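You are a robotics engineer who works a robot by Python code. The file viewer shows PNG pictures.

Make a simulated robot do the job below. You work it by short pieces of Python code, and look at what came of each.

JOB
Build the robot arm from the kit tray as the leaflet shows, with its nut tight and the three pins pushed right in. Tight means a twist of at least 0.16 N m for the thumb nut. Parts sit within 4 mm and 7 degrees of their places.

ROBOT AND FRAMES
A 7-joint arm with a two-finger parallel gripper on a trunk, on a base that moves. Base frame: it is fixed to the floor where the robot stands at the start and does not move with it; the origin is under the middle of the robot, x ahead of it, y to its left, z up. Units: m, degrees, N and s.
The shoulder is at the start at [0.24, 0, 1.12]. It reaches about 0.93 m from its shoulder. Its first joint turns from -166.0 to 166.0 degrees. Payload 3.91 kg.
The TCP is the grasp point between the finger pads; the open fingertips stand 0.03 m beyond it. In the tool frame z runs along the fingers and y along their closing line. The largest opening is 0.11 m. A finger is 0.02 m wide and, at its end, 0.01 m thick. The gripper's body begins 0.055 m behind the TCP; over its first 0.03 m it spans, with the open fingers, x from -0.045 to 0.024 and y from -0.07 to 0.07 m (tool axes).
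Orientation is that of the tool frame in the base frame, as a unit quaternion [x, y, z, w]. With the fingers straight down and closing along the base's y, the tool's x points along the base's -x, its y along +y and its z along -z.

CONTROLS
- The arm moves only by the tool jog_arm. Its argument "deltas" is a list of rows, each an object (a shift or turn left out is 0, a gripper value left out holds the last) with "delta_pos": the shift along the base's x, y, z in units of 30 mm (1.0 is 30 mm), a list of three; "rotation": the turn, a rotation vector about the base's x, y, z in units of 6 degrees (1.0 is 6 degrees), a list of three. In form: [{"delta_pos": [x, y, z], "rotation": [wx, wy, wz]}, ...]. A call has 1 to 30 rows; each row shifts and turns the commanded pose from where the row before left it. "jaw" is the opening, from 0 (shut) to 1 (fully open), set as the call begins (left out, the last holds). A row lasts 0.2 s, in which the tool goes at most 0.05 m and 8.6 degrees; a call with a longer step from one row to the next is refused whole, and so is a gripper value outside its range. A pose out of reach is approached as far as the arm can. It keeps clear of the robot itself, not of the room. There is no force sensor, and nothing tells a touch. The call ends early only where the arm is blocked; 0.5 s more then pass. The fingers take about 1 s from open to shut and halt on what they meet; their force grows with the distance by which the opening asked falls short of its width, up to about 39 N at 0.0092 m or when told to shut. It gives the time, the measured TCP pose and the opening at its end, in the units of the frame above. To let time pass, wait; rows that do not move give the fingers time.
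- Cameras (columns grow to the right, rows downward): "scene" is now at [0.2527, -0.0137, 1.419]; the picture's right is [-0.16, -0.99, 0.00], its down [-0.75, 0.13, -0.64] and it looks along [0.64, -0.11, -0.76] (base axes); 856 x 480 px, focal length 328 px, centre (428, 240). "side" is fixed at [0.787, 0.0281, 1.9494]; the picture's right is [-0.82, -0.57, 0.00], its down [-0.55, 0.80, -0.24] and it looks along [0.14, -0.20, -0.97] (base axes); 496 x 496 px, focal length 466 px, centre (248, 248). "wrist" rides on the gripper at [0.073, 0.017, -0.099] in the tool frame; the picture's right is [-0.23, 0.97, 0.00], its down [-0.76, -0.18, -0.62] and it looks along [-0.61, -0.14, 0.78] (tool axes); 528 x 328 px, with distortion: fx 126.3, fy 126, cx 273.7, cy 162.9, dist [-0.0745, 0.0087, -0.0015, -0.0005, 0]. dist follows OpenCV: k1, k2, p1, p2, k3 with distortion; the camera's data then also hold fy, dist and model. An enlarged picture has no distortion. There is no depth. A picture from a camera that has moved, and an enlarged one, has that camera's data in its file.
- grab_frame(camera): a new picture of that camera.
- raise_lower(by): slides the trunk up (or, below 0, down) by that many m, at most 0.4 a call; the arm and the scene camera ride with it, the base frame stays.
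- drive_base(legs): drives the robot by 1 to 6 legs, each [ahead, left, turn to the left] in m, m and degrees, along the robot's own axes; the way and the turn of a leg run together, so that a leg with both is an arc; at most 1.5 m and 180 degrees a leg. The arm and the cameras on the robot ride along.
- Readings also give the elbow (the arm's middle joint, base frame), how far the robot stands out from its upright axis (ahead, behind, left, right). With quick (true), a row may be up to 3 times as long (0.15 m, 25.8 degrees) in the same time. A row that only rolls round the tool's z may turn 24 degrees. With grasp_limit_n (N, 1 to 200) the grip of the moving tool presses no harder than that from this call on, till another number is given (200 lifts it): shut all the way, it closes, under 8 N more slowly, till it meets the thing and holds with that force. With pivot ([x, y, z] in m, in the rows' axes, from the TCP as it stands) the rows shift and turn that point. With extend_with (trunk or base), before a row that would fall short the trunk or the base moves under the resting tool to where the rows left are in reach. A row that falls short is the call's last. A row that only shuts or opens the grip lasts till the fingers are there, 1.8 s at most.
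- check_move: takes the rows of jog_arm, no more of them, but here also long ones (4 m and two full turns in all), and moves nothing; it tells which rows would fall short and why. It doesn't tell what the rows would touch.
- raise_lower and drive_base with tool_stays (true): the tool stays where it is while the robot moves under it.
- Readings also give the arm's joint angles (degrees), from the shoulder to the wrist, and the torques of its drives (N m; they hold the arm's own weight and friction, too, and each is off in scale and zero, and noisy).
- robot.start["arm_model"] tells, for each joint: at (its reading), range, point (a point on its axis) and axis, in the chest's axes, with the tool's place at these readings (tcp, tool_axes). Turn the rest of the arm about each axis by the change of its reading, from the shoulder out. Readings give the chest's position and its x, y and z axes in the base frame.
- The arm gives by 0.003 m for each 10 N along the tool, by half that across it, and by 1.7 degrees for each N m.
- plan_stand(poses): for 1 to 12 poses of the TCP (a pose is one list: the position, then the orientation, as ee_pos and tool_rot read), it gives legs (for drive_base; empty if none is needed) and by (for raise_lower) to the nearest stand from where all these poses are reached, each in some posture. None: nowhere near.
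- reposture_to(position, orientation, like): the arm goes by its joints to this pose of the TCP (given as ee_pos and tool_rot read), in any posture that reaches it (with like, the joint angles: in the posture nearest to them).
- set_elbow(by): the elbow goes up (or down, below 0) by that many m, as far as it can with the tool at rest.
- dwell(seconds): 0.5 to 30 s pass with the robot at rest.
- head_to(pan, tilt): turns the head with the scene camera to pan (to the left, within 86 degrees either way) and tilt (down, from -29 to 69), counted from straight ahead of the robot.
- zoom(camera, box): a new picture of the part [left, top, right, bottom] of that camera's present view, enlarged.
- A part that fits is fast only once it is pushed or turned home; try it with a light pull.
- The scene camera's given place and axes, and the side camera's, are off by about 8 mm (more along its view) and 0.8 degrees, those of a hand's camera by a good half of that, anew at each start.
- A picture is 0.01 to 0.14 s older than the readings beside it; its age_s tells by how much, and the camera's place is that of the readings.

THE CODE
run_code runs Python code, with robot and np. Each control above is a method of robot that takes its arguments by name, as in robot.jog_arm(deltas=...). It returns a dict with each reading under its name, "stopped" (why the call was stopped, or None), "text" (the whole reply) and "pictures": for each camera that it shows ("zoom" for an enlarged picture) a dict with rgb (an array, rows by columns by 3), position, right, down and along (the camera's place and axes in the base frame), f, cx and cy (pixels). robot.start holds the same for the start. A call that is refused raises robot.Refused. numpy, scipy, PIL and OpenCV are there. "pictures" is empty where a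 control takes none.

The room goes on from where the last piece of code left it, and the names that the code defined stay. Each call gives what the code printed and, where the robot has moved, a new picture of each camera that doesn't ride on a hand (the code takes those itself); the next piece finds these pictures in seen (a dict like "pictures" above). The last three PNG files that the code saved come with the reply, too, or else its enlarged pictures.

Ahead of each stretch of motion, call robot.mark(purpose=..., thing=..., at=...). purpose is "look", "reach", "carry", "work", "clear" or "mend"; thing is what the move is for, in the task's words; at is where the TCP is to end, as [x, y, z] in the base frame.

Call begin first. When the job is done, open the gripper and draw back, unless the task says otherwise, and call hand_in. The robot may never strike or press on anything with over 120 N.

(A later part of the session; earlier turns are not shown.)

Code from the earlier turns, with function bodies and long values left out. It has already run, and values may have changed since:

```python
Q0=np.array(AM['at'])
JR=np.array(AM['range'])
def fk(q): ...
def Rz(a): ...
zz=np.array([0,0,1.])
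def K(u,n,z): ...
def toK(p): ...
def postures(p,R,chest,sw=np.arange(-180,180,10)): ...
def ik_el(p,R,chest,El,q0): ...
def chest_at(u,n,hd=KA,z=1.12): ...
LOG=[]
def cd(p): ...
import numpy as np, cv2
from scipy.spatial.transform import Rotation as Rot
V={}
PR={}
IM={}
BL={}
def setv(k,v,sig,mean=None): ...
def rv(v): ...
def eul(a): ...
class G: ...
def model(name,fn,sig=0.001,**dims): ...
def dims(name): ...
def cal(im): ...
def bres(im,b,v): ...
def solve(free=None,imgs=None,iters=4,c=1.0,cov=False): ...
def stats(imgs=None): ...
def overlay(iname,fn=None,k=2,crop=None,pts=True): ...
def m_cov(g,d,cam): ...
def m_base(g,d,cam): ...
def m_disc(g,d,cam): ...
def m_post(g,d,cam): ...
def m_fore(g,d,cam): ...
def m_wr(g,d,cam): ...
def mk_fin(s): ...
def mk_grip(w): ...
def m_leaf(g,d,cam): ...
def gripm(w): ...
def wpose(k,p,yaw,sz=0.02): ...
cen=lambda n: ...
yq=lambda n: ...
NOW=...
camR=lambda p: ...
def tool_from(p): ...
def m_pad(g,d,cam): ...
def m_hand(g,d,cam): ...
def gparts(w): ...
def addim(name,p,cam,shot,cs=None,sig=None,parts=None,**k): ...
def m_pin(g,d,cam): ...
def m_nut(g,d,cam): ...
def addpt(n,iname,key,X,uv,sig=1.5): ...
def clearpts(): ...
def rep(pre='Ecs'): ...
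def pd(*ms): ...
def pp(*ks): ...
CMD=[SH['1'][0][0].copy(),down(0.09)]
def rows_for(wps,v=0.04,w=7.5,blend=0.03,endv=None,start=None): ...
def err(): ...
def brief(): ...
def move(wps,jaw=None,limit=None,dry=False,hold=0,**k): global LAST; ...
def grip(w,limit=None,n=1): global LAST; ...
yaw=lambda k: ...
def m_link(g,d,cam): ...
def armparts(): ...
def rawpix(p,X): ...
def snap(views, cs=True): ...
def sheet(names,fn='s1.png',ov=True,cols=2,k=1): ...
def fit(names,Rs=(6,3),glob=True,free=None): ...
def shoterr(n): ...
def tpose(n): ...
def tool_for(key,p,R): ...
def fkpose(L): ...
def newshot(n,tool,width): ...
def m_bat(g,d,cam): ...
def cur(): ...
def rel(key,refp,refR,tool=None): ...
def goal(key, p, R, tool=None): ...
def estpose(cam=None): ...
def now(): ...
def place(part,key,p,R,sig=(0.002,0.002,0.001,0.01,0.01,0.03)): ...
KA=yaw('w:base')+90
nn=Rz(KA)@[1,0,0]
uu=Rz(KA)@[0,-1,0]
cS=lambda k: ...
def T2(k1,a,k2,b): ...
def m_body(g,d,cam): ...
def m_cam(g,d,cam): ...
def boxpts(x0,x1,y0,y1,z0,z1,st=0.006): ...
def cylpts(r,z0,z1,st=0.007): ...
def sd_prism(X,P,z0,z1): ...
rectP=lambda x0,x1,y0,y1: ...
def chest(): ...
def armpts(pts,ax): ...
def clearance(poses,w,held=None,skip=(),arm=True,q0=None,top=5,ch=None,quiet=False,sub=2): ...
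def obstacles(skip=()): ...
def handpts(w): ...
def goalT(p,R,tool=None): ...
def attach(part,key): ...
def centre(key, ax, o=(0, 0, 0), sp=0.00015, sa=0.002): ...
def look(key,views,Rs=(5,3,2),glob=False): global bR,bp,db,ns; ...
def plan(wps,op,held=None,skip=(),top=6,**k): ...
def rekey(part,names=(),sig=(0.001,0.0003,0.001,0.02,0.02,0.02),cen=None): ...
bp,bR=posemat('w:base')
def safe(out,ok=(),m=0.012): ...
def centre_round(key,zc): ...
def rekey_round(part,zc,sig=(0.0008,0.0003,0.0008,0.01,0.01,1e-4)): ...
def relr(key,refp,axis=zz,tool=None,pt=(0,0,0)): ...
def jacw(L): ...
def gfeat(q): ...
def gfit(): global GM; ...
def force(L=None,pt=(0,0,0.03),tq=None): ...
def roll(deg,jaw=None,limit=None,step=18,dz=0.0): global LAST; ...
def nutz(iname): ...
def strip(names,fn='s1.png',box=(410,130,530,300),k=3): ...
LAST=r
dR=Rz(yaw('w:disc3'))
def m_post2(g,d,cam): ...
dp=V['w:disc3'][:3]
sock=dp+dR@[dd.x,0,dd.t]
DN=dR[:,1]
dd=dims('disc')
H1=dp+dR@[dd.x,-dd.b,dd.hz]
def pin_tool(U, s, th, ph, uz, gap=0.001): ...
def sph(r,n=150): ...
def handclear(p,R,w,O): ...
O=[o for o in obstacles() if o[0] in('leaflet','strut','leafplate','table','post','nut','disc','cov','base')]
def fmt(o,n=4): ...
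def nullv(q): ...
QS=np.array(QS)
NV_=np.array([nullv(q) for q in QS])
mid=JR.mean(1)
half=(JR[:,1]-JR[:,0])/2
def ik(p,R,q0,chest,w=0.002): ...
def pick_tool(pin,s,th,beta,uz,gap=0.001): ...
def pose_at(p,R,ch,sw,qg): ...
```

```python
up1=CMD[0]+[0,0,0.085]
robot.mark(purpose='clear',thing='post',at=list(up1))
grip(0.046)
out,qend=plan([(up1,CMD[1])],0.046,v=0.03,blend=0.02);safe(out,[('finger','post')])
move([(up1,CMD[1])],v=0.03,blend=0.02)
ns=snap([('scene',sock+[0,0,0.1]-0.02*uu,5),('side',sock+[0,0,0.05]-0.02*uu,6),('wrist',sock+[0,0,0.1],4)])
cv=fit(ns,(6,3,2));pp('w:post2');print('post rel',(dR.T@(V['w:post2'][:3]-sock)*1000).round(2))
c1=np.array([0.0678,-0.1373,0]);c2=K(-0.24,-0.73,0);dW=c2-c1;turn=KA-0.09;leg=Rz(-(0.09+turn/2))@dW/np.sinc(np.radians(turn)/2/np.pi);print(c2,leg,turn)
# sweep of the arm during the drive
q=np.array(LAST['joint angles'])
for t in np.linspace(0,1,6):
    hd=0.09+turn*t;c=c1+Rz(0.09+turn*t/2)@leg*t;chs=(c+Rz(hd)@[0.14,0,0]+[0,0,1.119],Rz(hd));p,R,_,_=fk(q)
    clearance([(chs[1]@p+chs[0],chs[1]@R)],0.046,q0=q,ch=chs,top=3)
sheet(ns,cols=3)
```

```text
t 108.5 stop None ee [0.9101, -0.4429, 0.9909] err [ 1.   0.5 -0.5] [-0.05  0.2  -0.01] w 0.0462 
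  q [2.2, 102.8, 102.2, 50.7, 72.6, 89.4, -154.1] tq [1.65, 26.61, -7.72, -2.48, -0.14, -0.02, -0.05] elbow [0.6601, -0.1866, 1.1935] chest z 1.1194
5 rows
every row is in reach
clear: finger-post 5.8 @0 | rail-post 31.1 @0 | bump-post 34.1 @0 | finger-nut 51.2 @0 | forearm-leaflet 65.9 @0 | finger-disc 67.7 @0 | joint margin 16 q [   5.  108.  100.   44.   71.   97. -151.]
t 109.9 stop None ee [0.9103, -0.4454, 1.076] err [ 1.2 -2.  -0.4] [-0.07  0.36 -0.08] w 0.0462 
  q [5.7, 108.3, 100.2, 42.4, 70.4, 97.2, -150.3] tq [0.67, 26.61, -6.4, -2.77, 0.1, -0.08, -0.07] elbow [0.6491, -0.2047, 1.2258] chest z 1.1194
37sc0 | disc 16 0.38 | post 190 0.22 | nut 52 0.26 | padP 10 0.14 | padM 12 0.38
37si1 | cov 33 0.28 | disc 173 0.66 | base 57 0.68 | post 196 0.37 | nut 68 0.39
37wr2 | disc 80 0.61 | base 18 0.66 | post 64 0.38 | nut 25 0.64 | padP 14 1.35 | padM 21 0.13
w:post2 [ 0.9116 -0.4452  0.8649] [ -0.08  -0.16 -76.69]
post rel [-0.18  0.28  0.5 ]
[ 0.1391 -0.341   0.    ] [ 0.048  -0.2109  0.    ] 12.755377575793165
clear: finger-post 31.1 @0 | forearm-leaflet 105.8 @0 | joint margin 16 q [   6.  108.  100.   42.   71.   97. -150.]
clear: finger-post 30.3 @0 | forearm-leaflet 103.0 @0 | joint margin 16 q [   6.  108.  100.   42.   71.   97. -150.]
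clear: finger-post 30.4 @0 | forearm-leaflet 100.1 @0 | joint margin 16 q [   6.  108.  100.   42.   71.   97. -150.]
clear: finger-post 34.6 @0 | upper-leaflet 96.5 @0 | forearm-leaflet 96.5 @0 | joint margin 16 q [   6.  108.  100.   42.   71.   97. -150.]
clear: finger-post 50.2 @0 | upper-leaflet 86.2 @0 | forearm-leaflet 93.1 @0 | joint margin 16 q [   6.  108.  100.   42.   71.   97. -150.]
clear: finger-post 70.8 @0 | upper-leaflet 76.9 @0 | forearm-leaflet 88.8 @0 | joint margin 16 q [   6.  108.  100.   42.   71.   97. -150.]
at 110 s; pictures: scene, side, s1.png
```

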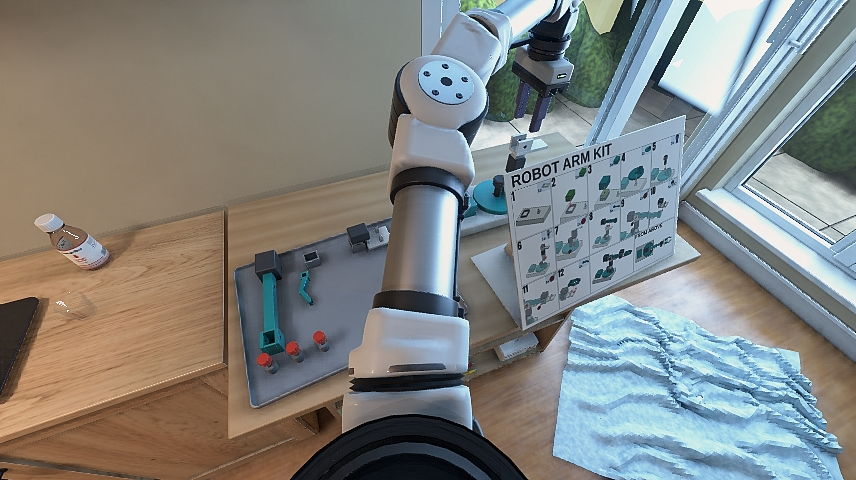

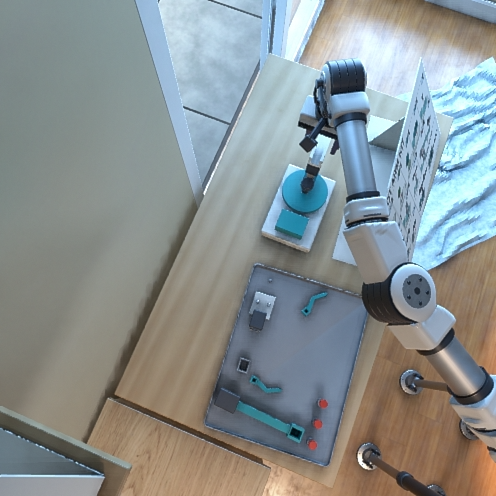

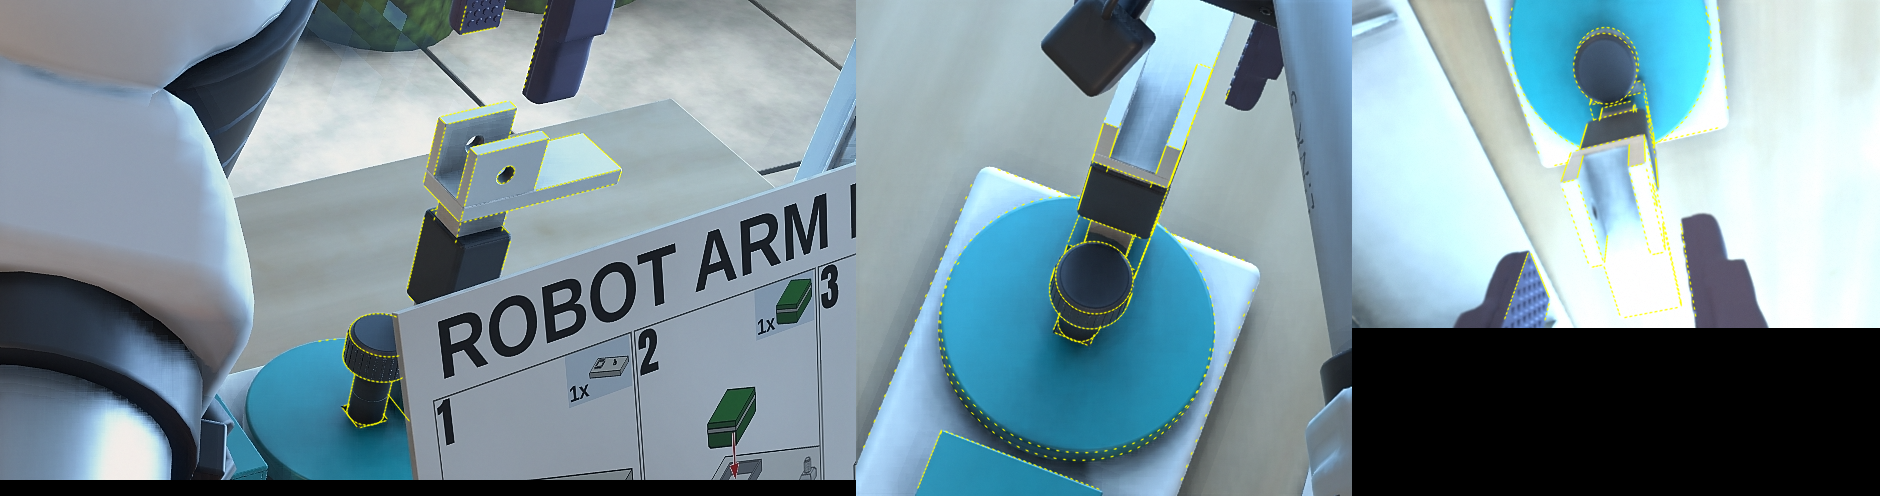

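```python
robot.mark(purpose='reach',thing='first pin',at=[1.02,-0.45,1.076])
LAST=robot.drive_base(legs=[[float(leg[0]),float(leg[1]),float(turn)]]);print(LAST['text'])
sc=robot.grab_frame(camera='scene')['pictures']['scene'];print(cd(sc))
```

```text
clock: 112.2
ee_pos: [1.028, -0.4572, 1.0783]
tool_rot: [0.535, 0.845, 0.001, -0.003]
width: 0.0462
joint angles: [5.8, 108.2, 100.2, 42.0, 70.5, 97.3, -150.1]
joint torques: [0.41, 27.61, -6.18, -2.27, -0.02, -0.23, -0.05]
elbow: [0.7183, -0.2807, 1.2238]
trunk travel left (down, up): [-0.634, 0.048]
robot x, y, heading: [0.1376, -0.343, 12.6]
stands out: [0.903, 0.34, 0.34, 0.361]
chest position: [0.2752, -0.311, 1.1194]
chest axes: [[0.9757, 0.2191, 0.0005], [-0.2191, 0.9757, -0.0002], [-0.0005, 0.0001, 1.0]]
head pan, tilt: [-9.4, 49.9]
{'position': array([ 0.3876, -0.2992,  1.4189]), 'right': array([ 0.056 , -0.9984,  0.0002]), 'down': array([-0.7631, -0.0429, -0.6448]), 'along': array([ 0.6438,  0.036 , -0.7643]), 'f': 328.4, 'cx': 428.0, 'cy': 240.0, 'age_s': 0.021}
at 112 s; pictures: scene, side
```

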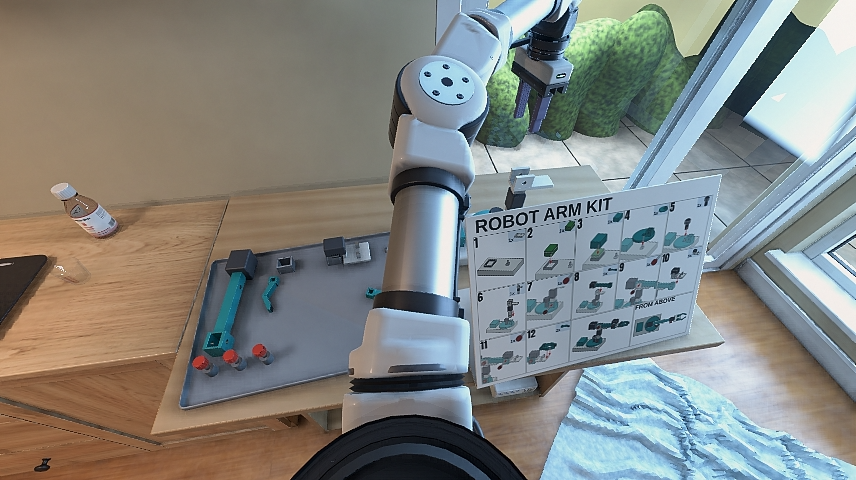

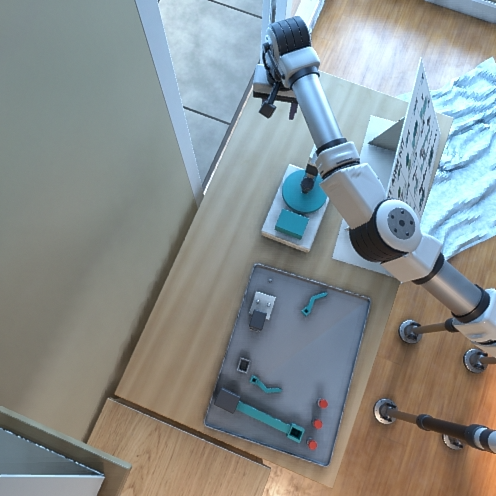

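```python
HD=np.degrees(np.arctan2(0.2191,0.9757));CH0=np.array([0.2752,-0.311,0])
CMD[0]=CH0+Rz(HD-0.09)@(CMD[0]-[0.2075,-0.1373,0]);CMD[1]=Rz(HD-0.09)@CMD[1];print(err())
def fkpose(L):
    p,R,_,_=fk(np.array(L['joint angles']));return Rz(HD)@(p+[0.0008,0,0])+CH0+[0,0,L['chest position'][2]],Rz(HD)@R
def chest(): return CH0+[0,0,LAST['chest position'][2]]+[0.001,0,0.0008],Rz(HD)
ns=snap([('scene',V['w:pin2'][:3]+[0,0,0.03],6),('scene',V['w:fore'][:3]+[0,0,0.02],6),('scene',V['w:wr'][:3]+[0,0,0.02],6),('scene',sock+[0,0,0.13],6),('wrist',sock+[0,0,0.08],4),('side',CMD[0]+[0,0,0.0],6),('side',sock+[0,0,0.03],6)])
PR['cs#'+cur()]=(np.zeros(6),np.array([0.001]*3+[0.002]*3))
cv=fit(ns,(8,4,2));shoterr(cur());rep('E');print(V['cs#'+cur()][:3]*1000,np.degrees(V['cs#'+cur()][3:]));pp('w:pin1','w:pin2','w:pin3','w:base');pd('pin','fore');sheet(ns[:4])
```

```text
(array([ 1.4, -0.1,  1.9]), array([-0.17,  0.21, -0.08]))
38sc0 | fore 147 0.12 | pin1 42 0.32 | pin2 44 0.32 | pin3 44 0.46
38sc1 | fore 165 0.19 | fA 124 0.25
38sc2 | wr 237 0.30 | fA 81 0.19 | fB 4 0.27
38sc3 | post 263 0.31 | nut 14 0.17
38wr4 | disc 98 0.59 | base 30 0.57 | post 87 0.47 | nut 37 0.62
38si5 | padM 20 0.97
38si6 | cov 22 0.41 | disc 163 0.76 | base 39 0.76 | post 80 0.55 | nut 68 0.42
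shot 38 tool-cmd [2.83 0.84 1.59] [-0.12  0.23 -0.04] camread-cmd [2.74 0.58 1.41] [-0.11  0.2  -0.06] ee-cmd [ 1.42 -0.11  1.88]
E:scene [-7.3  -0.06 18.98] [ 0.111  0.307 -0.909]
E:side [  2.75  -1.32 -14.68] [ 0.563  0.351 -0.187]
E:wrist [ 7.56 -0.48 -4.52] [-0.018  0.519 -0.168]
[0.1295 0.189  0.1253] [-0.0353 -0.0127 -0.0123]
w:pin1 [0.5675 0.0794 0.8244] [ 0.    0.   -6.12]
w:pin2 [0.5806 0.0363 0.8244] [-0.    0.   -5.32]
w:pin3 [ 0.5937 -0.0068  0.8244] [-0.   0.   0.4]
w:base [ 0.9042 -0.4128  0.8526] [ -0.    -0.   -77.23]
pin r=9.29 z0=36.45 h=49.18
fore x=114.70 a=15.28 b=15.22 h=35.17 ia=12.25 ib=9.18 hz2=22.55 hr=4.08 w=9.03 hz=20.08 z0=10.28 z1=31.19 s0=-77.87 s1=-28.47 sb=19.81 sh=43.49
at 112 s; pictures: s1.png
```

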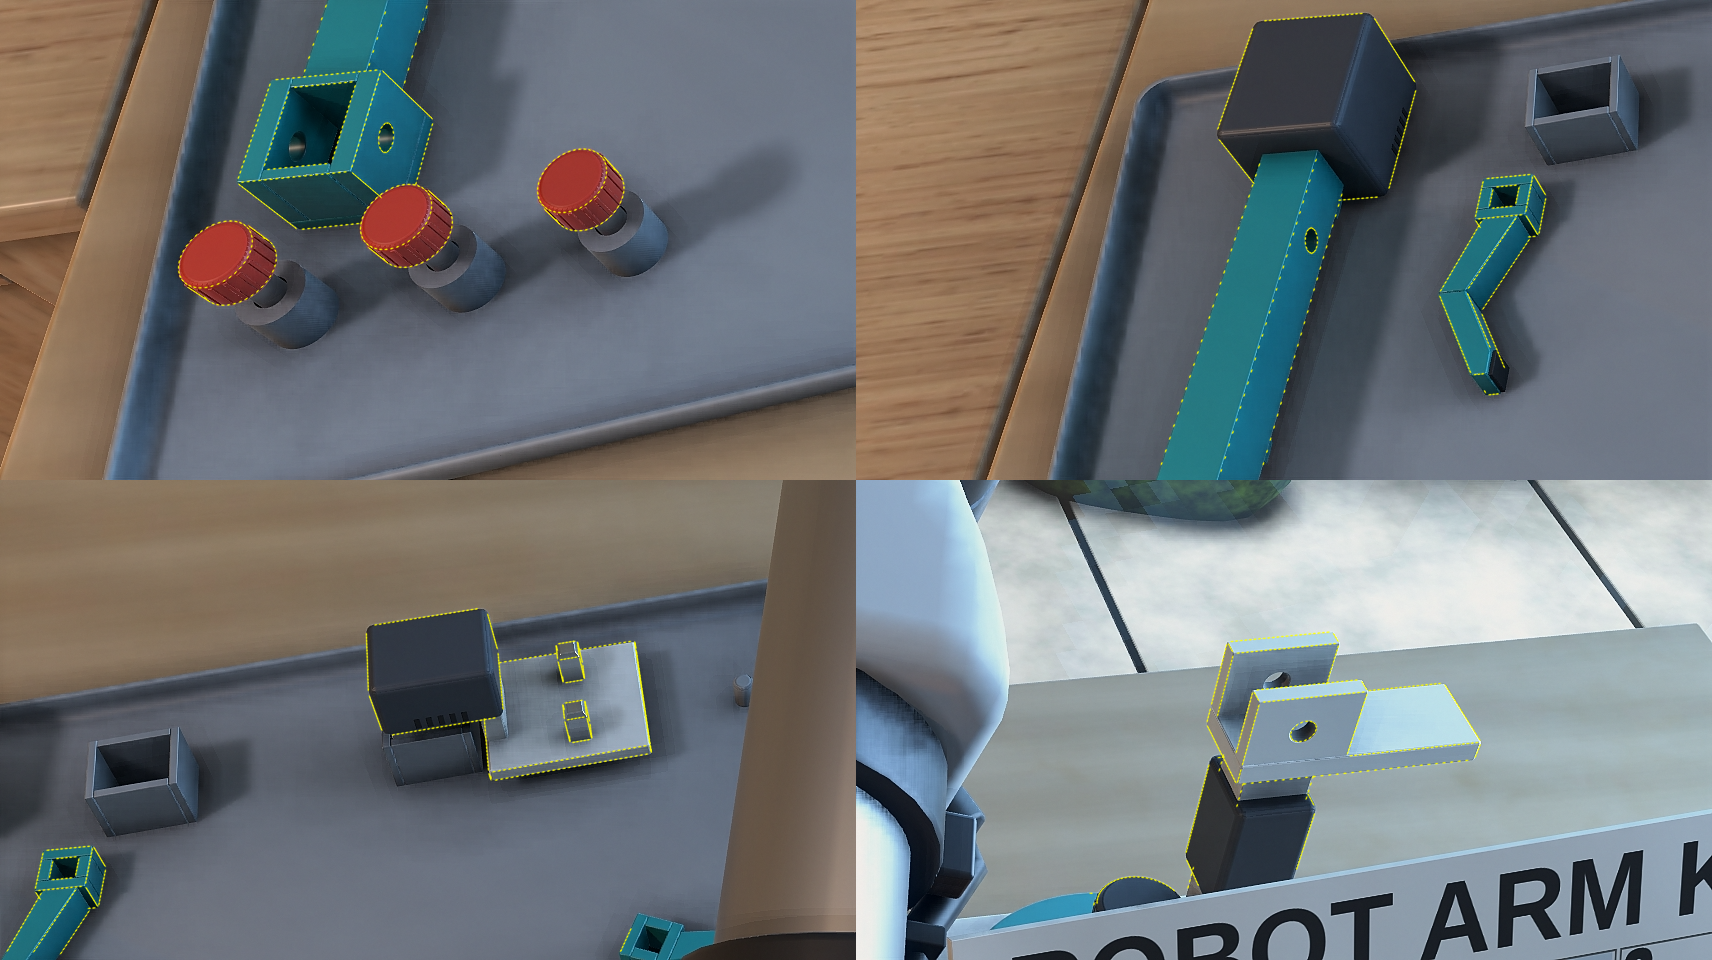

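```python
def qpose(q,ch=None):
    ch=ch or chest();p,R,_,_=fk(q);return ch[1]@p+ch[0],ch[1]@R
def jway(q0,q1,n=12,p0=None,p1=None,bump=None):
    # poses along a joint-space line, bent so that its ends are the given poses
    out=[];a0=qpose(q0);a1=qpose(q1);p0=p0 or a0;p1=p1 or a1
    r0=Rot.from_matrix(p0[1]@a0[1].T).as_rotvec();r1=Rot.from_matrix(p1[1]@a1[1].T).as_rotvec()
    for t in np.linspace(0,1,n+1)[1:]:
        p,R=qpose(q0+t*(q1-q0));p=p+(1-t)*(p0[0]-a0[0])+t*(p1[0]-a1[0])
        if bump is not None: p=p+np.array(bump)*np.sin(np.pi*t)
        out.append((p,rv((1-t)*r0+t*r1)@R))
    return out
TH1=4;UZ=0.026
gk=pick_tool('pin1',1,TH1,-15,UZ);pre=(gk[0]+[0,0,0.028]-0.012*gk[1][:,2],gk[1])
qn=np.array(LAST['joint angles']);qpre=pose_at(*pre,chest(),72,[-130,100,130,130,-40,35,-30]);print(qpre.round())
W=jway(qn,qpre,12,tuple(CMD),pre)
for p,R in W: print(toK(p).round(3),(bR.T@R[:,2]).round(2),(bR.T@R[:,0]).round(2))
# a straighter way for the grasp point, with the same turning of the hand
ctrl=np.array([CMD[0],K(-0.25,0.02,1.1),K(-0.5,-0.16,1.06),pre[0]+[0,0,0.06]-0.01*nn,pre[0]])
def bez(C,t):
    C=np.array(C,float)
    while len(C)>1:C=(1-t)*C[:-1]+t*C[1:]
    return C[0]
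W2=[(bez(ctrl,t),R) for t,(p,R) in zip(np.linspace(0,1,13)[1:],W)]
kw=dict(v=0.045,w=8,blend=0.02)
out,qe=plan(W2,0.034,top=8,**kw)
```

```text
[-139.   89.  123.  118.  -16.   39.  -47.]
[-0.014  0.134  1.039] [ 0.08 -0.07 -0.99] [-0.98 -0.18 -0.07]
[-0.1    0.141  1.004] [ 0.2  -0.12 -0.97] [-0.97 -0.17 -0.17]
[-0.182  0.131  0.973] [ 0.33 -0.15 -0.93] [-0.93 -0.19 -0.3 ]
[-0.258  0.107  0.946] [ 0.47 -0.14 -0.87] [-0.87 -0.22 -0.44]
[-0.325  0.073  0.925] [ 0.61 -0.07 -0.79] [-0.78 -0.26 -0.58]
[-0.382  0.032  0.909] [ 0.72  0.04 -0.69] [-0.65 -0.29 -0.7 ]
[-0.431 -0.013  0.899] [ 0.79  0.19 -0.58] [-0.51 -0.3  -0.8 ]
[-0.471 -0.061  0.894] [ 0.81  0.37 -0.46] [-0.37 -0.28 -0.88]
[-0.504 -0.11   0.893] [ 0.75  0.56 -0.35] [-0.25 -0.25 -0.94]
[-0.53  -0.158  0.894] [ 0.64  0.73 -0.24] [-0.14 -0.19 -0.97]
[-0.551 -0.207  0.898] [ 0.47  0.87 -0.14] [-0.07 -0.13 -0.99]
[-0.564 -0.255  0.903] [ 0.26  0.96 -0.07] [-0.02 -0.07 -1.  ]
24 rows
every row is in reach
clear: finger-pin1 20.4 @24 | finger-pin2 25.5 @24 | camera-table 31.9 @23.5 | finger-fore 44.0 @24 | finger-holder1 44.9 @24 | finger-holder2 47.2 @24 | bracket-table 48.3 @23.5 | rail-tray 52.1 @24 | joint margin 4 q [-160.   35.   96.  118.   66.   67. -113.]
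at 112 s; pictures: scene, side
```

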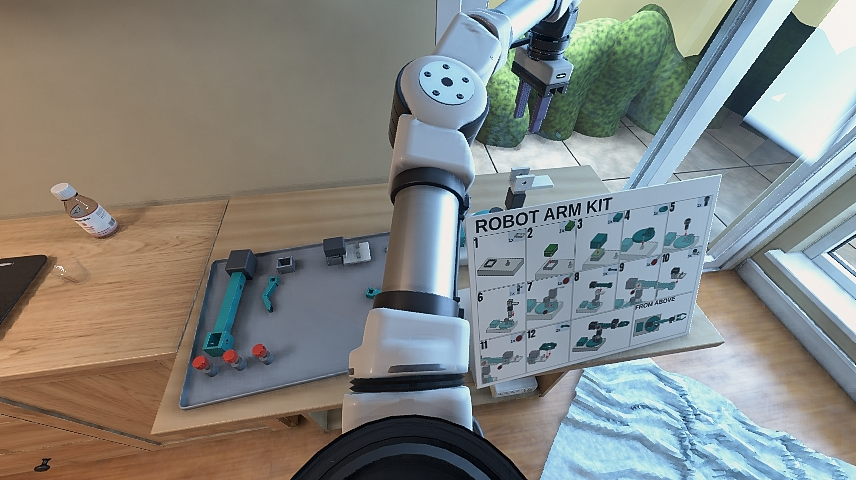

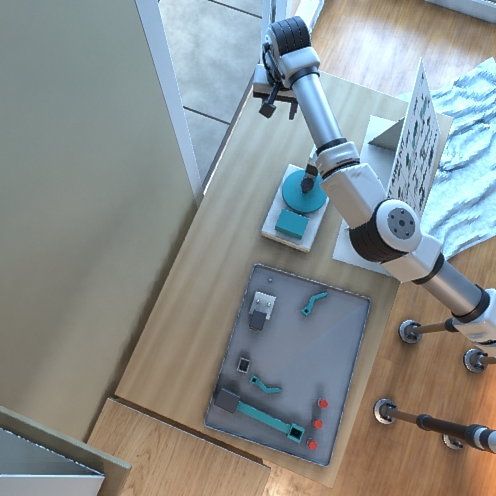

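```python
for beta in(-45,-58):
    gk=pick_tool('pin1',1,TH1,beta,UZ);pre=(gk[0]+[0,0,0.028]-0.012*gk[1][:,2],gk[1])
    qpre=pose_at(*pre,chest(),85,[-120,90,120,100,10,50,-60]);print(beta,qpre.round())
    W=jway(qn,qpre,12,tuple(CMD),pre)
    ctrl=np.array([CMD[0],K(-0.25,0.02,1.1),K(-0.5,-0.16,1.06),pre[0]+[0,0,0.06]-0.01*gk[1][:,2],pre[0]])
    W2=[(bez(ctrl,t),R) for t,(p,R) in zip(np.linspace(0,1,13)[1:],W)]
    out,qe=plan(W2,0.032,top=6,**kw);print(toK(chest()[1]@fk(qe)[2][3]+chest()[0]))
    clearance([pre,gk],0.032,q0=qe,top=8,sub=4)
```

```text
-45 [-127.   79.  110.   95.   12.   72.  -72.]
23 rows
would fall short: row 21 (row 21: the arm would meet the robot's body; short by 0.008 m and 4.0 degrees; another posture of the arm reaches the last pose; with extend_with the robot looks for a place from which the rows are in reach)
clear: finger-pin1 20.0 @23 | camera-table 22.2 @23 | finger-fore 37.3 @23 | finger-pin2 37.5 @23 | bracket-table 39.9 @23 | finger-holder1 44.7 @23 | joint margin 14 q [-131.   48.   83.   95.   46.   87.  -99.]
[-0.4668 -0.6405  0.8836]
clear: finger-pin1 6.8 @1 | finger-fore 9.2 @1 | camera-table 13.6 @1 | finger-holder1 16.4 @1 | finger-pin2 20.1 @1 | rail-tray 21.5 @1 | finger-holder2 25.0 @1 | finger-tray 25.2 @1 | joint margin 28 q [-131.   46.   85.   94.   48.   87.  -97.]
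-58 [-118.   78.  108.   85.   14.   86.  -72.]
23 rows
every row is in reach
clear: finger-pin1 20.1 @23 | finger-fore 34.4 @23 | camera-table 39.9 @23 | finger-pin2 42.5 @23 | finger-holder1 44.7 @23 | finger-tray 53.4 @23 | joint margin 10 q [-121.   58.   86.   85.   36.   95.  -91.]
[-0.5186 -0.6166  0.9298]
clear: finger-fore 3.7 @1 | finger-pin1 6.7 @1 | finger-holder1 16.4 @1 | finger-tray 25.3 @1 | finger-pin2 25.7 @1 | rail-tray 25.8 @1 | camera-table 29.7 @1 | finger-holder2 29.8 @1 | joint margin 20 q [-121.   55.   88.   84.   39.   95.  -88.]
at 112 s; pictures: scene, side
```

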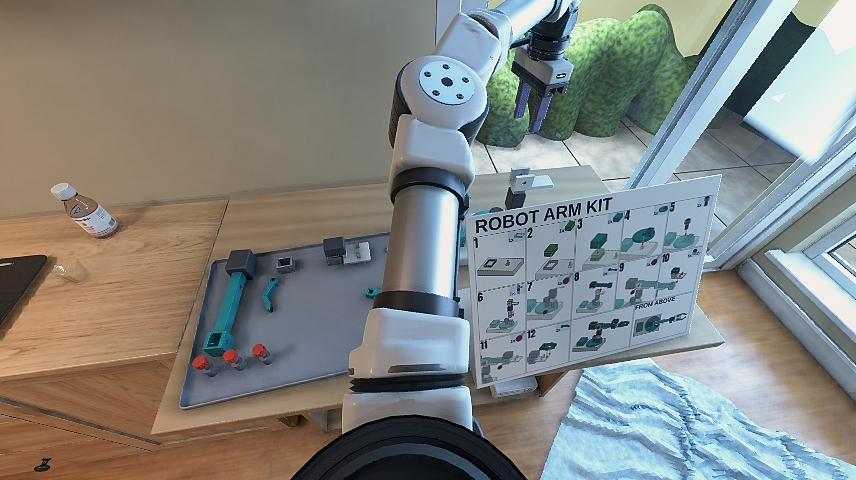

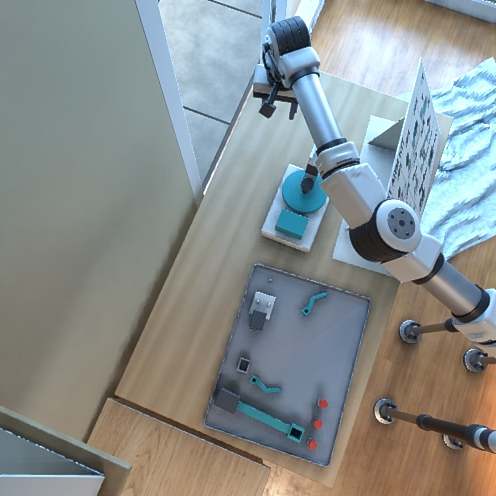

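```python
beta=-56
gk=pick_tool('pin1',1,TH1,beta,UZ);pre=(gk[0]+[0,0,0.026]-0.01*gk[1][:,2]-[0.0015,0,0],gk[1])
qpre=pose_at(*pre,chest(),85,[-120,90,120,100,10,50,-60]);W=jway(qn,qpre,12,tuple(CMD),pre)
ctrl=np.array([CMD[0],K(-0.25,0.02,1.1),K(-0.5,-0.16,1.06),pre[0]+[0,0,0.06]-0.01*gk[1][:,2],pre[0]])
W2=[(bez(ctrl,t),R) for t,(p,R) in zip(np.linspace(0,1,13)[1:],W)]
rows,_=rows_for(W2+[gk],**kw);t=robot.check_move(deltas=rows)['text'];print(len(rows),t)
out,qe=plan(W2,0.03,top=6,**kw);safe(out,m=0.018);assert 'every row' in t
robot.mark(purpose='reach',thing='first pin',at=list(pre[0]))
move(W2,jaw=0.03,**kw)
pp1=V['w:pin1'][:3]+[0,0,0.04]
look(None,[('wrist',pp1,5),('wrist',pp1+0.04*uu,3),('scene',pp1,6),('side',pp1,6)],Rs=(10,5,3,2),glob=True);sheet(ns)
```

```text
24 would fall short: row 23 (row 23: the arm would meet the robot's body; short by 0.009 m and 2.0 degrees; another posture of the arm reaches the last pose; with extend_with the robot looks for a place from which the rows are in reach)
23 rows
every row is in reach
clear: finger-pin1 17.2 @23 | finger-fore 32.5 @23 | camera-table 36.2 @23 | finger-pin2 40.1 @23 | finger-holder1 42.3 @23 | finger-tray 51.3 @23 | joint margin 10 q [-123.   56.   85.   87.   38.   94.  -92.]
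Traceback (most recent call last):
  File "code84", line 8, in <module>
    out,qe=plan(W2,0.03,top=6,**kw);safe(out,m=0.018);assert 'every row' in t
                                    ~~~~^^^^^^^^^^^^^
  File "code52", line 9, in safe
    assert not bad,bad
           ^^^^^^^
AssertionError: [(('finger', 'pin1'), np.float64(0.0172), 23)]
at 112 s; pictures: scene, side
```

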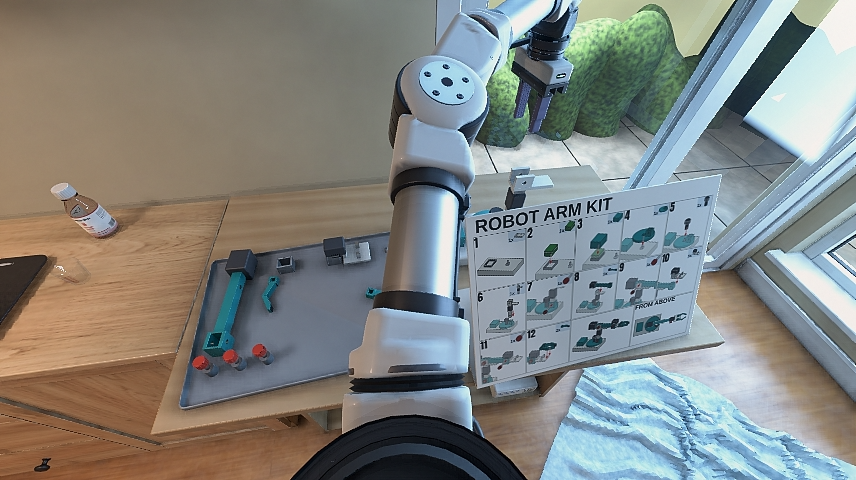

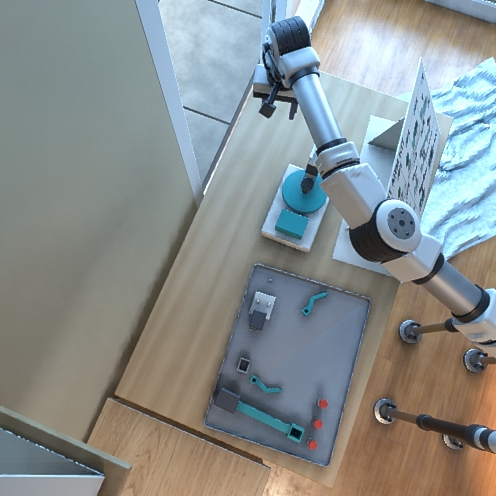

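```python
beta=-52
gk=pick_tool('pin1',1,TH1,beta,UZ);pre=(gk[0]+[0,0,0.045]-0.01*gk[1][:,2]-[0.0015,0,0],gk[1])
qpre=pose_at(*pre,chest(),62,[-120,90,120,100,0,70,-60]);print(qpre.round())
W=jway(qn,qpre,12,tuple(CMD),pre)
W1=[(bez(ctrl,t),R) for t,(p,R) in zip(np.linspace(0,1,13)[1:6],W)];print(toK(W1[-1][0]))
out,q1=plan(W1,0.03,top=4,**kw);safe(out,m=0.03)
def jclear(q0,q1,w,held=None,n=14,skip=()):
    best={}
    for t in np.linspace(0,1,n+1):
        q=q0+t*(q1-q0);o,_=clearance([qpose(q)],w,held,skip,q0=q,quiet=True)
        for k,v in o:
            if v[0]<best.get(k,(9,))[0]:best[k]=(v[0],round(t,2))
    out=sorted(best.items(),key=lambda a:a[1][0]);print('joint way:',' | '.join('%s-%s %.0f @%g'%(*k,v[0]*1000,v[1]) for k,v in out[:6]));return out
jclear(q1,qpre,0.03)
print([toK(qpose(q1+t*(qpre-q1))[0]).round(2).tolist() for t in np.linspace(0,1,6)])
clearance([pre,gk],0.03,q0=qpre,top=6,sub=4)
```

```text
[-116.   95.  123.   92.   -7.   79.  -57.]
[-0.3694 -0.0861  1.0537]
13 rows
every row is in reach
clear: finger-post 58.4 @2.5 | upper-leaflet 79.8 @0 | forearm-leaflet 92.5 @0 | joint margin 13 q [ -76.   96.   79.   99.   49.  102. -131.]
joint way: finger-pin1 36 @1 | camera-table 36 @1 | finger-pin2 48 @0.93 | finger-fore 51 @1 | bracket-table 54 @1 | camera-tray 55 @0.79
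[[-0.37, -0.09, 1.05], [-0.4, -0.11, 1.02], [-0.44, -0.14, 1.0], [-0.48, -0.17, 0.98], [-0.53, -0.2, 0.95], [-0.58, -0.24, 0.92]]
clear: finger-pin1 5.6 @0.75 | finger-fore 6.2 @1 | finger-holder1 16.1 @1 | camera-table 22.9 @1 | finger-pin2 23.2 @1 | rail-tray 23.5 @1 | joint margin 21 q [-114.   90.  126.   89.   -5.   77.  -54.]
at 112 s; pictures: scene, side
```

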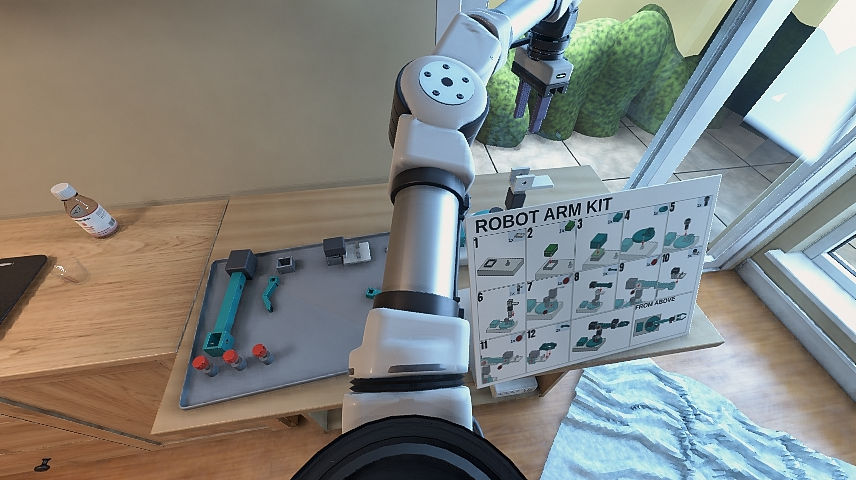

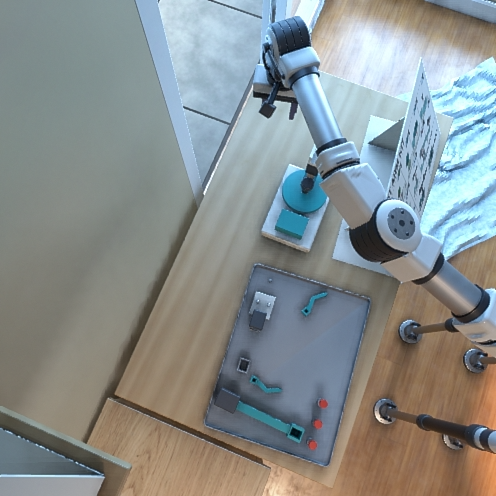

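```python
def repost(p,R,q):
    global LAST
    LAST=robot.reposture_to(position=[float(x) for x in p],orientation=[float(x) for x in Rot.from_matrix(R).as_quat()],like=[float(x) for x in q]);CMD[0],CMD[1]=np.array(p),R
    LOG.append((CMD[0].copy(),CMD[1].copy(),{k:v for k,v in LAST.items() if k!='pictures'}));brief()
    if LAST['stopped']:print(LAST['text'])
robot.mark(purpose='reach',thing='first pin',at=list(pre[0]))
move(W1,jaw=0.03,**kw)
o=jclear(np.array(LAST['joint angles']),qpre,0.03);assert o[0][1][0]>0.03
repost(*pre,qpre)
pp1=V['w:pin1'][:3]+[0,0,0.04]
look(None,[('wrist',pp1,5),('wrist',pp1+0.04*uu,3),('scene',pp1+[0,0,0.02],5),('side',pp1,6)],Rs=(10,5,3,2),glob=True);sheet(ns)
```

```text
t 115.2 stop None ee [0.7392, -0.073, 1.0531] err [ 1.  -1.3 -0.6] [ 0.02  0.23 -0.46] w 0.0301 
  q [-75.5, 96.3, 80.4, 98.0, 49.0, 101.2, -130.0] tq [0.51, 19.57, -9.84, -1.18, -0.68, -0.03, -0.11] elbow [0.4209, 0.0649, 1.1645] chest z 1.1219
joint way: camera-table 38 @1 | finger-pin1 38 @1 | finger-pin2 51 @0.93 | finger-fore 53 @1 | bracket-table 55 @1 | finger-holder1 64 @1
t 117.3 stop None ee [0.5384, 0.1005, 0.9188] err [-0.3 -1.1 -0.8] [-0.15 -0.08  0.24] w 0.0301 
  q [-117.0, 90.5, 121.8, 90.3, -3.2, 78.2, -58.4] tq [0.77, 20.18, -10.0, -0.33, -1.38, 0.42, -0.09] elbow [0.1623, 0.0115, 1.1236] chest z 1.1366
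39wr0 | cov 25 0.39 | disc 18 0.59 | base 39 0.93 | post 29 0.39 | fore 49 0.78 | wr 14 0.71 | fB 49 0.95 | pin1 32 1.34 | pin2 29 0.56 | pin3 19 0.73
39wr1 | cov 21 0.31 | disc 20 0.62 | base 30 0.96 | post 20 0.38 | fore 68 0.27 | wr 8 0.25 | fB 51 0.51 | pin1 15 0.89 | pin2 16 0.92 | pin3 16 1.10 | padP 8 0.73 | padM 8 0.92
39sc2 | fore 140 0.13 | fA 3 0.09 | pin1 34 0.32 | pin2 35 0.43 | pin3 36 0.36 | padP 49 0.18 | padM 35 0.14
39si3 | fore 121 0.19 | pin1 30 0.38 | pin2 30 0.38 | pin3 14 0.36 | padP 21 0.46 | padM 47 0.55
shot 39 tool-cmd [ 0.88  0.26 -1.16] [-0.17  0.01  0.16] camread-cmd [ 1.05  0.07 -0.88] [-0.13 -0.08  0.27] ee-cmd [-0.34 -1.06 -0.77]
at 117 s; pictures: scene, side, s1.png
```

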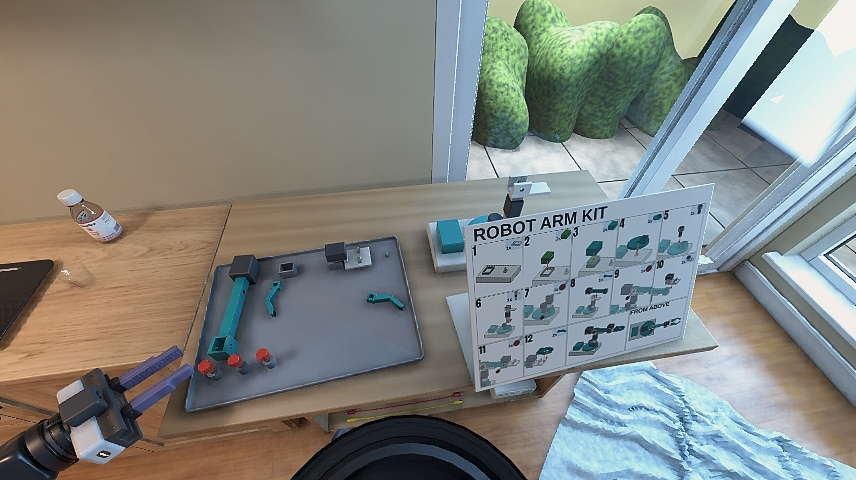

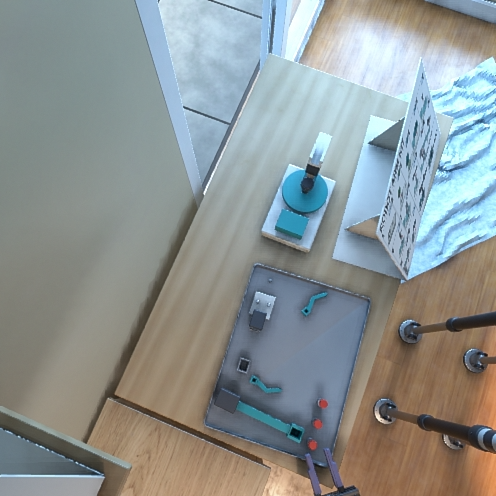

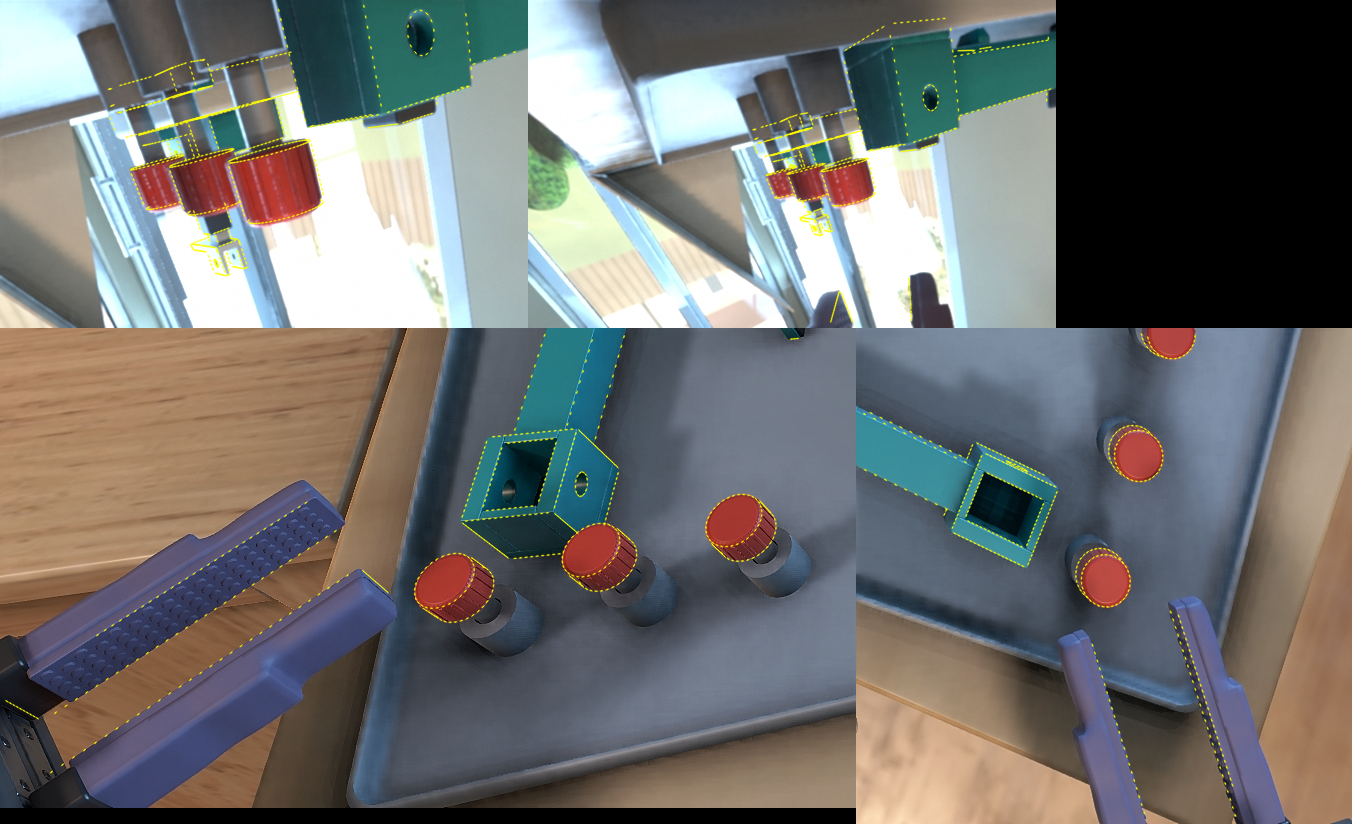

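```python
def only(iname,keep):
    IM[iname]['skip']=[k for k in IM[iname]['parts'] if k not in keep]
    for k in IM[iname]['skip']: BL.pop((iname,k),None)
for k in ns[:2]: only(k,['fore','pin1','pin2','pin3','padP','padM'])
solve(iters=2);shoterr(cur());rep('E')
gk=pick_tool('pin1',1,TH1,beta,UZ);g=goalT(*gk)
wp=[(g[0]+[0,0,0.016]-0.002*gk[1][:,2],g[1]),g];kw=dict(v=[0.02,0.008],blend=0.012)
out,_=plan(wp,0.03,**kw)
robot.mark(purpose='reach',thing='first pin',at=list(g[0]))
move(wp,**kw)
ns=snap([('scene',pp1+[0,0,0.005],6),('side',pp1,6),('wrist',pp1,5)]);only(ns[2],['fore','pin1','padP','padM'])
fit(ns,(6,3,2),glob=False,free=['s:'+cur(),'cs#'+cur()]);shoterr(cur())
def terr(gk):
    tp,tR=tpose(cur());e=tR.T@(tp-gk[0]);print('tool-goal in tool axes',(e*1000).round(2),np.degrees(Rot.from_matrix(gk[1].T@tR).as_rotvec()).round(2));return e
terr(gk);sheet(ns[:2],ov=False)
```

```text
shot 39 tool-cmd [ 0.86  0.29 -1.17] [-0.15  0.    0.17] camread-cmd [ 1.05  0.07 -0.88] [-0.13 -0.08  0.27] ee-cmd [-0.34 -1.06 -0.77]
E:scene [-7.26 -0.09 19.04] [ 0.113  0.307 -0.911]
E:side [  2.95  -1.16 -14.52] [ 0.571  0.343 -0.195]
E:wrist [ 7.56 -0.46 -4.55] [-0.021  0.524 -0.181]
5 rows
every row is in reach
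clear: finger-pin1 4.9 @3.5 | finger-fore 7.0 @5 | finger-holder1 16.6 @5 | camera-table 23.1 @5 | finger-pin2 23.8 @5 | rail-tray 24.4 @5 | joint margin 23 q [-115.   86.  124.   87.   -1.   78.  -56.]
t 118.5 stop None ee [0.5475, 0.0945, 0.8745] err [ 0.3 -0.4 -0.3] [-0.06 -0.07 -0.21] w 0.0301 
  q [-114.8, 86.0, 124.0, 87.0, -0.7, 77.6, -55.8] tq [1.04, 20.53, -9.19, -0.36, -1.21, 0.44, -0.1] elbow [0.1777, 0.0137, 1.0931] chest z 1.1366
40sc0 | fore 137 0.16 | pin1 34 0.41 | pin2 42 0.42 | pin3 42 0.40 | padP 53 0.18 | padM 35 0.07
40si1 | fore 121 0.24 | pin1 29 0.33 | pin2 30 0.43 | pin3 14 0.34 | padP 27 0.51 | padM 47 0.31
40wr2 | fore 38 0.33 | pin1 32 0.93 | padP 14 1.51 | padM 31 0.59
shot 40 tool-cmd [ 1.27  0.45 -0.22] [-0.02 -0.07 -0.08] camread-cmd [ 1.23 -0.03  0.23] [-0.03 -0.08 -0.09] ee-cmd [ 0.3  -0.44 -0.3 ]
tool-goal in tool axes [-0.96  0.38  0.15] [0.24 0.02 0.16]
at 119 s; pictures: scene, side, s1.png
```

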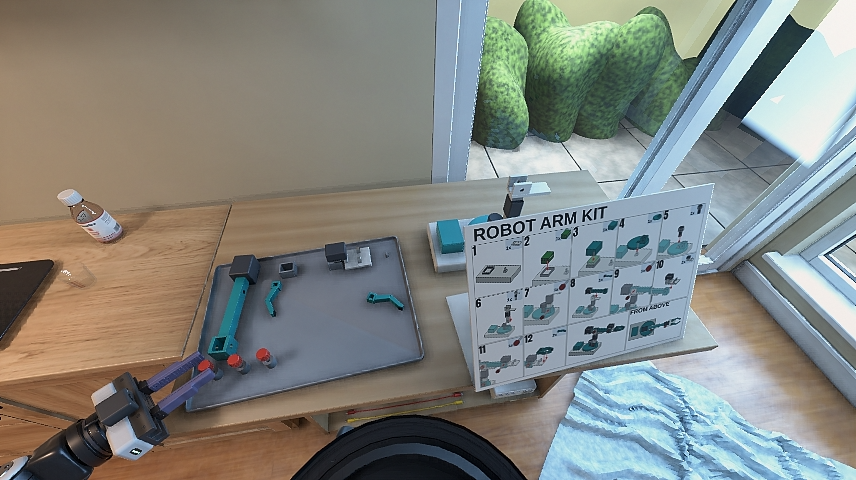

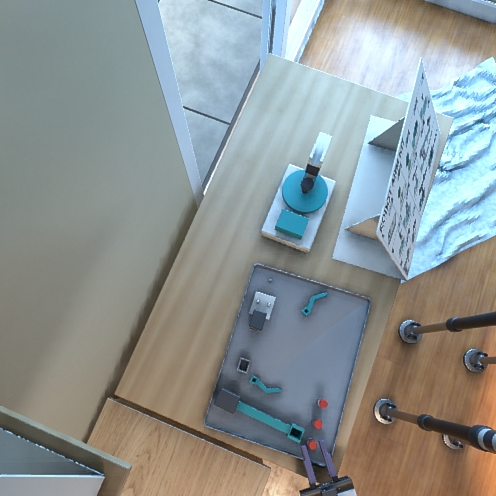

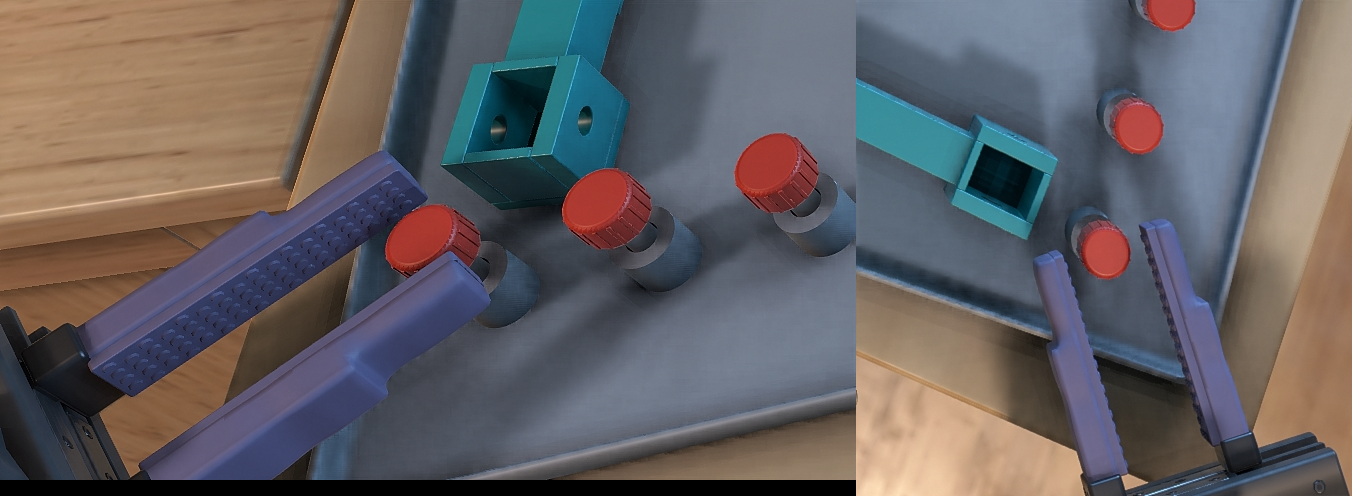

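```python
grip(0,limit=30)
def m_pinh(g,d,cam):
    m_pin(g,d,cam);g.cyl(d.rs,d.zc,d.z0,cam,top=0,bot=0);g.cyl(0.002,0,d.zc,cam,top=0,bot=0,sil=0)
model('pinh',m_pinh,sig=[0.0002,0.0003,0.0003,0.0005,1e-5],**dims('pin'),rs=0.0036,zc=0.007)
def attach_pin(part,key,s):
    p,R=now();wp_=V['w:'+part][:3];a=R.T@(wp_-p);ax=R.T@zz
    # pin frame: z along the pin, y along the closing line; kept as a small turn from this nominal
    y=np.array([0,1.,0]);y=y-ax*(ax@y);y/=np.linalg.norm(y);A=np.c_[np.cross(y,ax),y,ax];a[1]=0
    PINB[part]=(a,A);setv(key,np.zeros(6),[0.0015,0.0005,0.0015,0.01,0.03,1e-4]);NOW[part]=('pinh',key);BASE[key]=(a,A);print(a,ax)
PINB={};BASE={}
def posemat(key,v=V):
    a=v[key]
    if key in BASE:
        p,A=BASE[key];return p+A@a[:3],A@rv(a[3:])
    return a[:3],eul(a[3:])
def rekey_pin(part,sig=(0.0007,0.0003,0.0007,0.005,0.02,1e-4)):
    m,old=NOW[part];key='t:%s.%d'%(part,len([k for k in V if k.startswith('t:'+part)]));BASE[key]=posemat(old);setv(key,np.zeros(6),sig);NOW[part]=(m,key);centre_round(key,0.042);return key
attach_pin('pin1','t:pin1',1);centre_round('t:pin1',0.042)
g=(CMD[0]+[0,0,0.06],CMD[1]);out,_=plan([g],0.019,held='pin1',skip=('holder1',),v=0.02,blend=0.02)
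robot.mark(purpose='carry',thing='first pin',at=list(H1-0.04*DN))
move([(CMD[0]+[0,0,0.025],CMD[1]),g],v=[0.01,0.025],blend=0.012)
pc_=pp1+[0,0,0.045]
ns=snap([('scene',pc_,6),('side',pc_,6),('wrist',pc_,5)]);only(ns[2],['fore','pin1','padP','padM'])
fit(ns,(6,3,2),glob=False,free=['s:'+cur(),'cs#'+cur(),'t:pin1','d:pinh']);shoterr(cur());pd('pinh');print(V['t:pin1']);sheet([ns[0],ns[1]]);overlay(ns[2],'s2.png')
```

```text
t 119.7 stop None ee [0.5476, 0.0946, 0.8745] err [ 0.4 -0.3 -0.3] [-0.01  0.09 -0.21] w 0.0168 
  q [-114.8, 86.0, 124.0, 87.0, -0.7, 77.6, -55.8] tq [0.77, 19.72, -8.89, -0.12, -1.13, 0.48, -0.05] elbow [0.1777, 0.0137, 1.0931] chest z 1.1366
[0.0482 0.     0.0284] [-0.9975  0.0022 -0.0712]
5 rows
every row is in reach
clear: held-tray 0.1 @0 | held-table 5.2 @0 | finger-fore 9.4 @0 | held-fore 17.6 @0 | camera-table 23.1 @0 | finger-pin2 24.2 @0 | joint margin 23 q [-117.   92.  120.   93.   -4.   77.  -59.]
t 121.3 stop None ee [0.5478, 0.0958, 0.9351] err [0.6 0.9 0.3] [-0.16 -0.12  0.04] w 0.0168 
  q [-116.2, 93.1, 122.1, 92.6, -5.5, 76.9, -57.7] tq [0.3, 20.46, -9.67, -0.56, -1.17, 0.56, -0.13] elbow [0.1703, 0.0104, 1.1416] chest z 1.1407
41sc0 | fore 151 0.19 | pin1 38 0.44 | pin2 43 0.36 | pin3 18 0.40 | padP 50 0.68 | padM 38 0.22
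41si1 | fore 116 0.22 | pin1 28 0.37 | pin2 30 0.37 | pin3 5 0.17 | padP 28 0.64 | padM 48 0.48
41wr2 | pin1 62 0.72 | padP 12 0.94 | padM 24 1.25
shot 41 tool-cmd [1.63 1.09 0.4 ] [-0.05 -0.08  0.05] camread-cmd [1.65 1.26 1.21] [-0.03 -0.08  0.05] ee-cmd [0.6  0.86 0.3 ]
pinh r=9.25 z0=36.13 h=49.13 rs=3.73 zc=7.00
[ 0.0003 -0.     -0.      0.0015 -0.0048  0.    ]
at 121 s; pictures: scene, side, s1.png, s2.png
```

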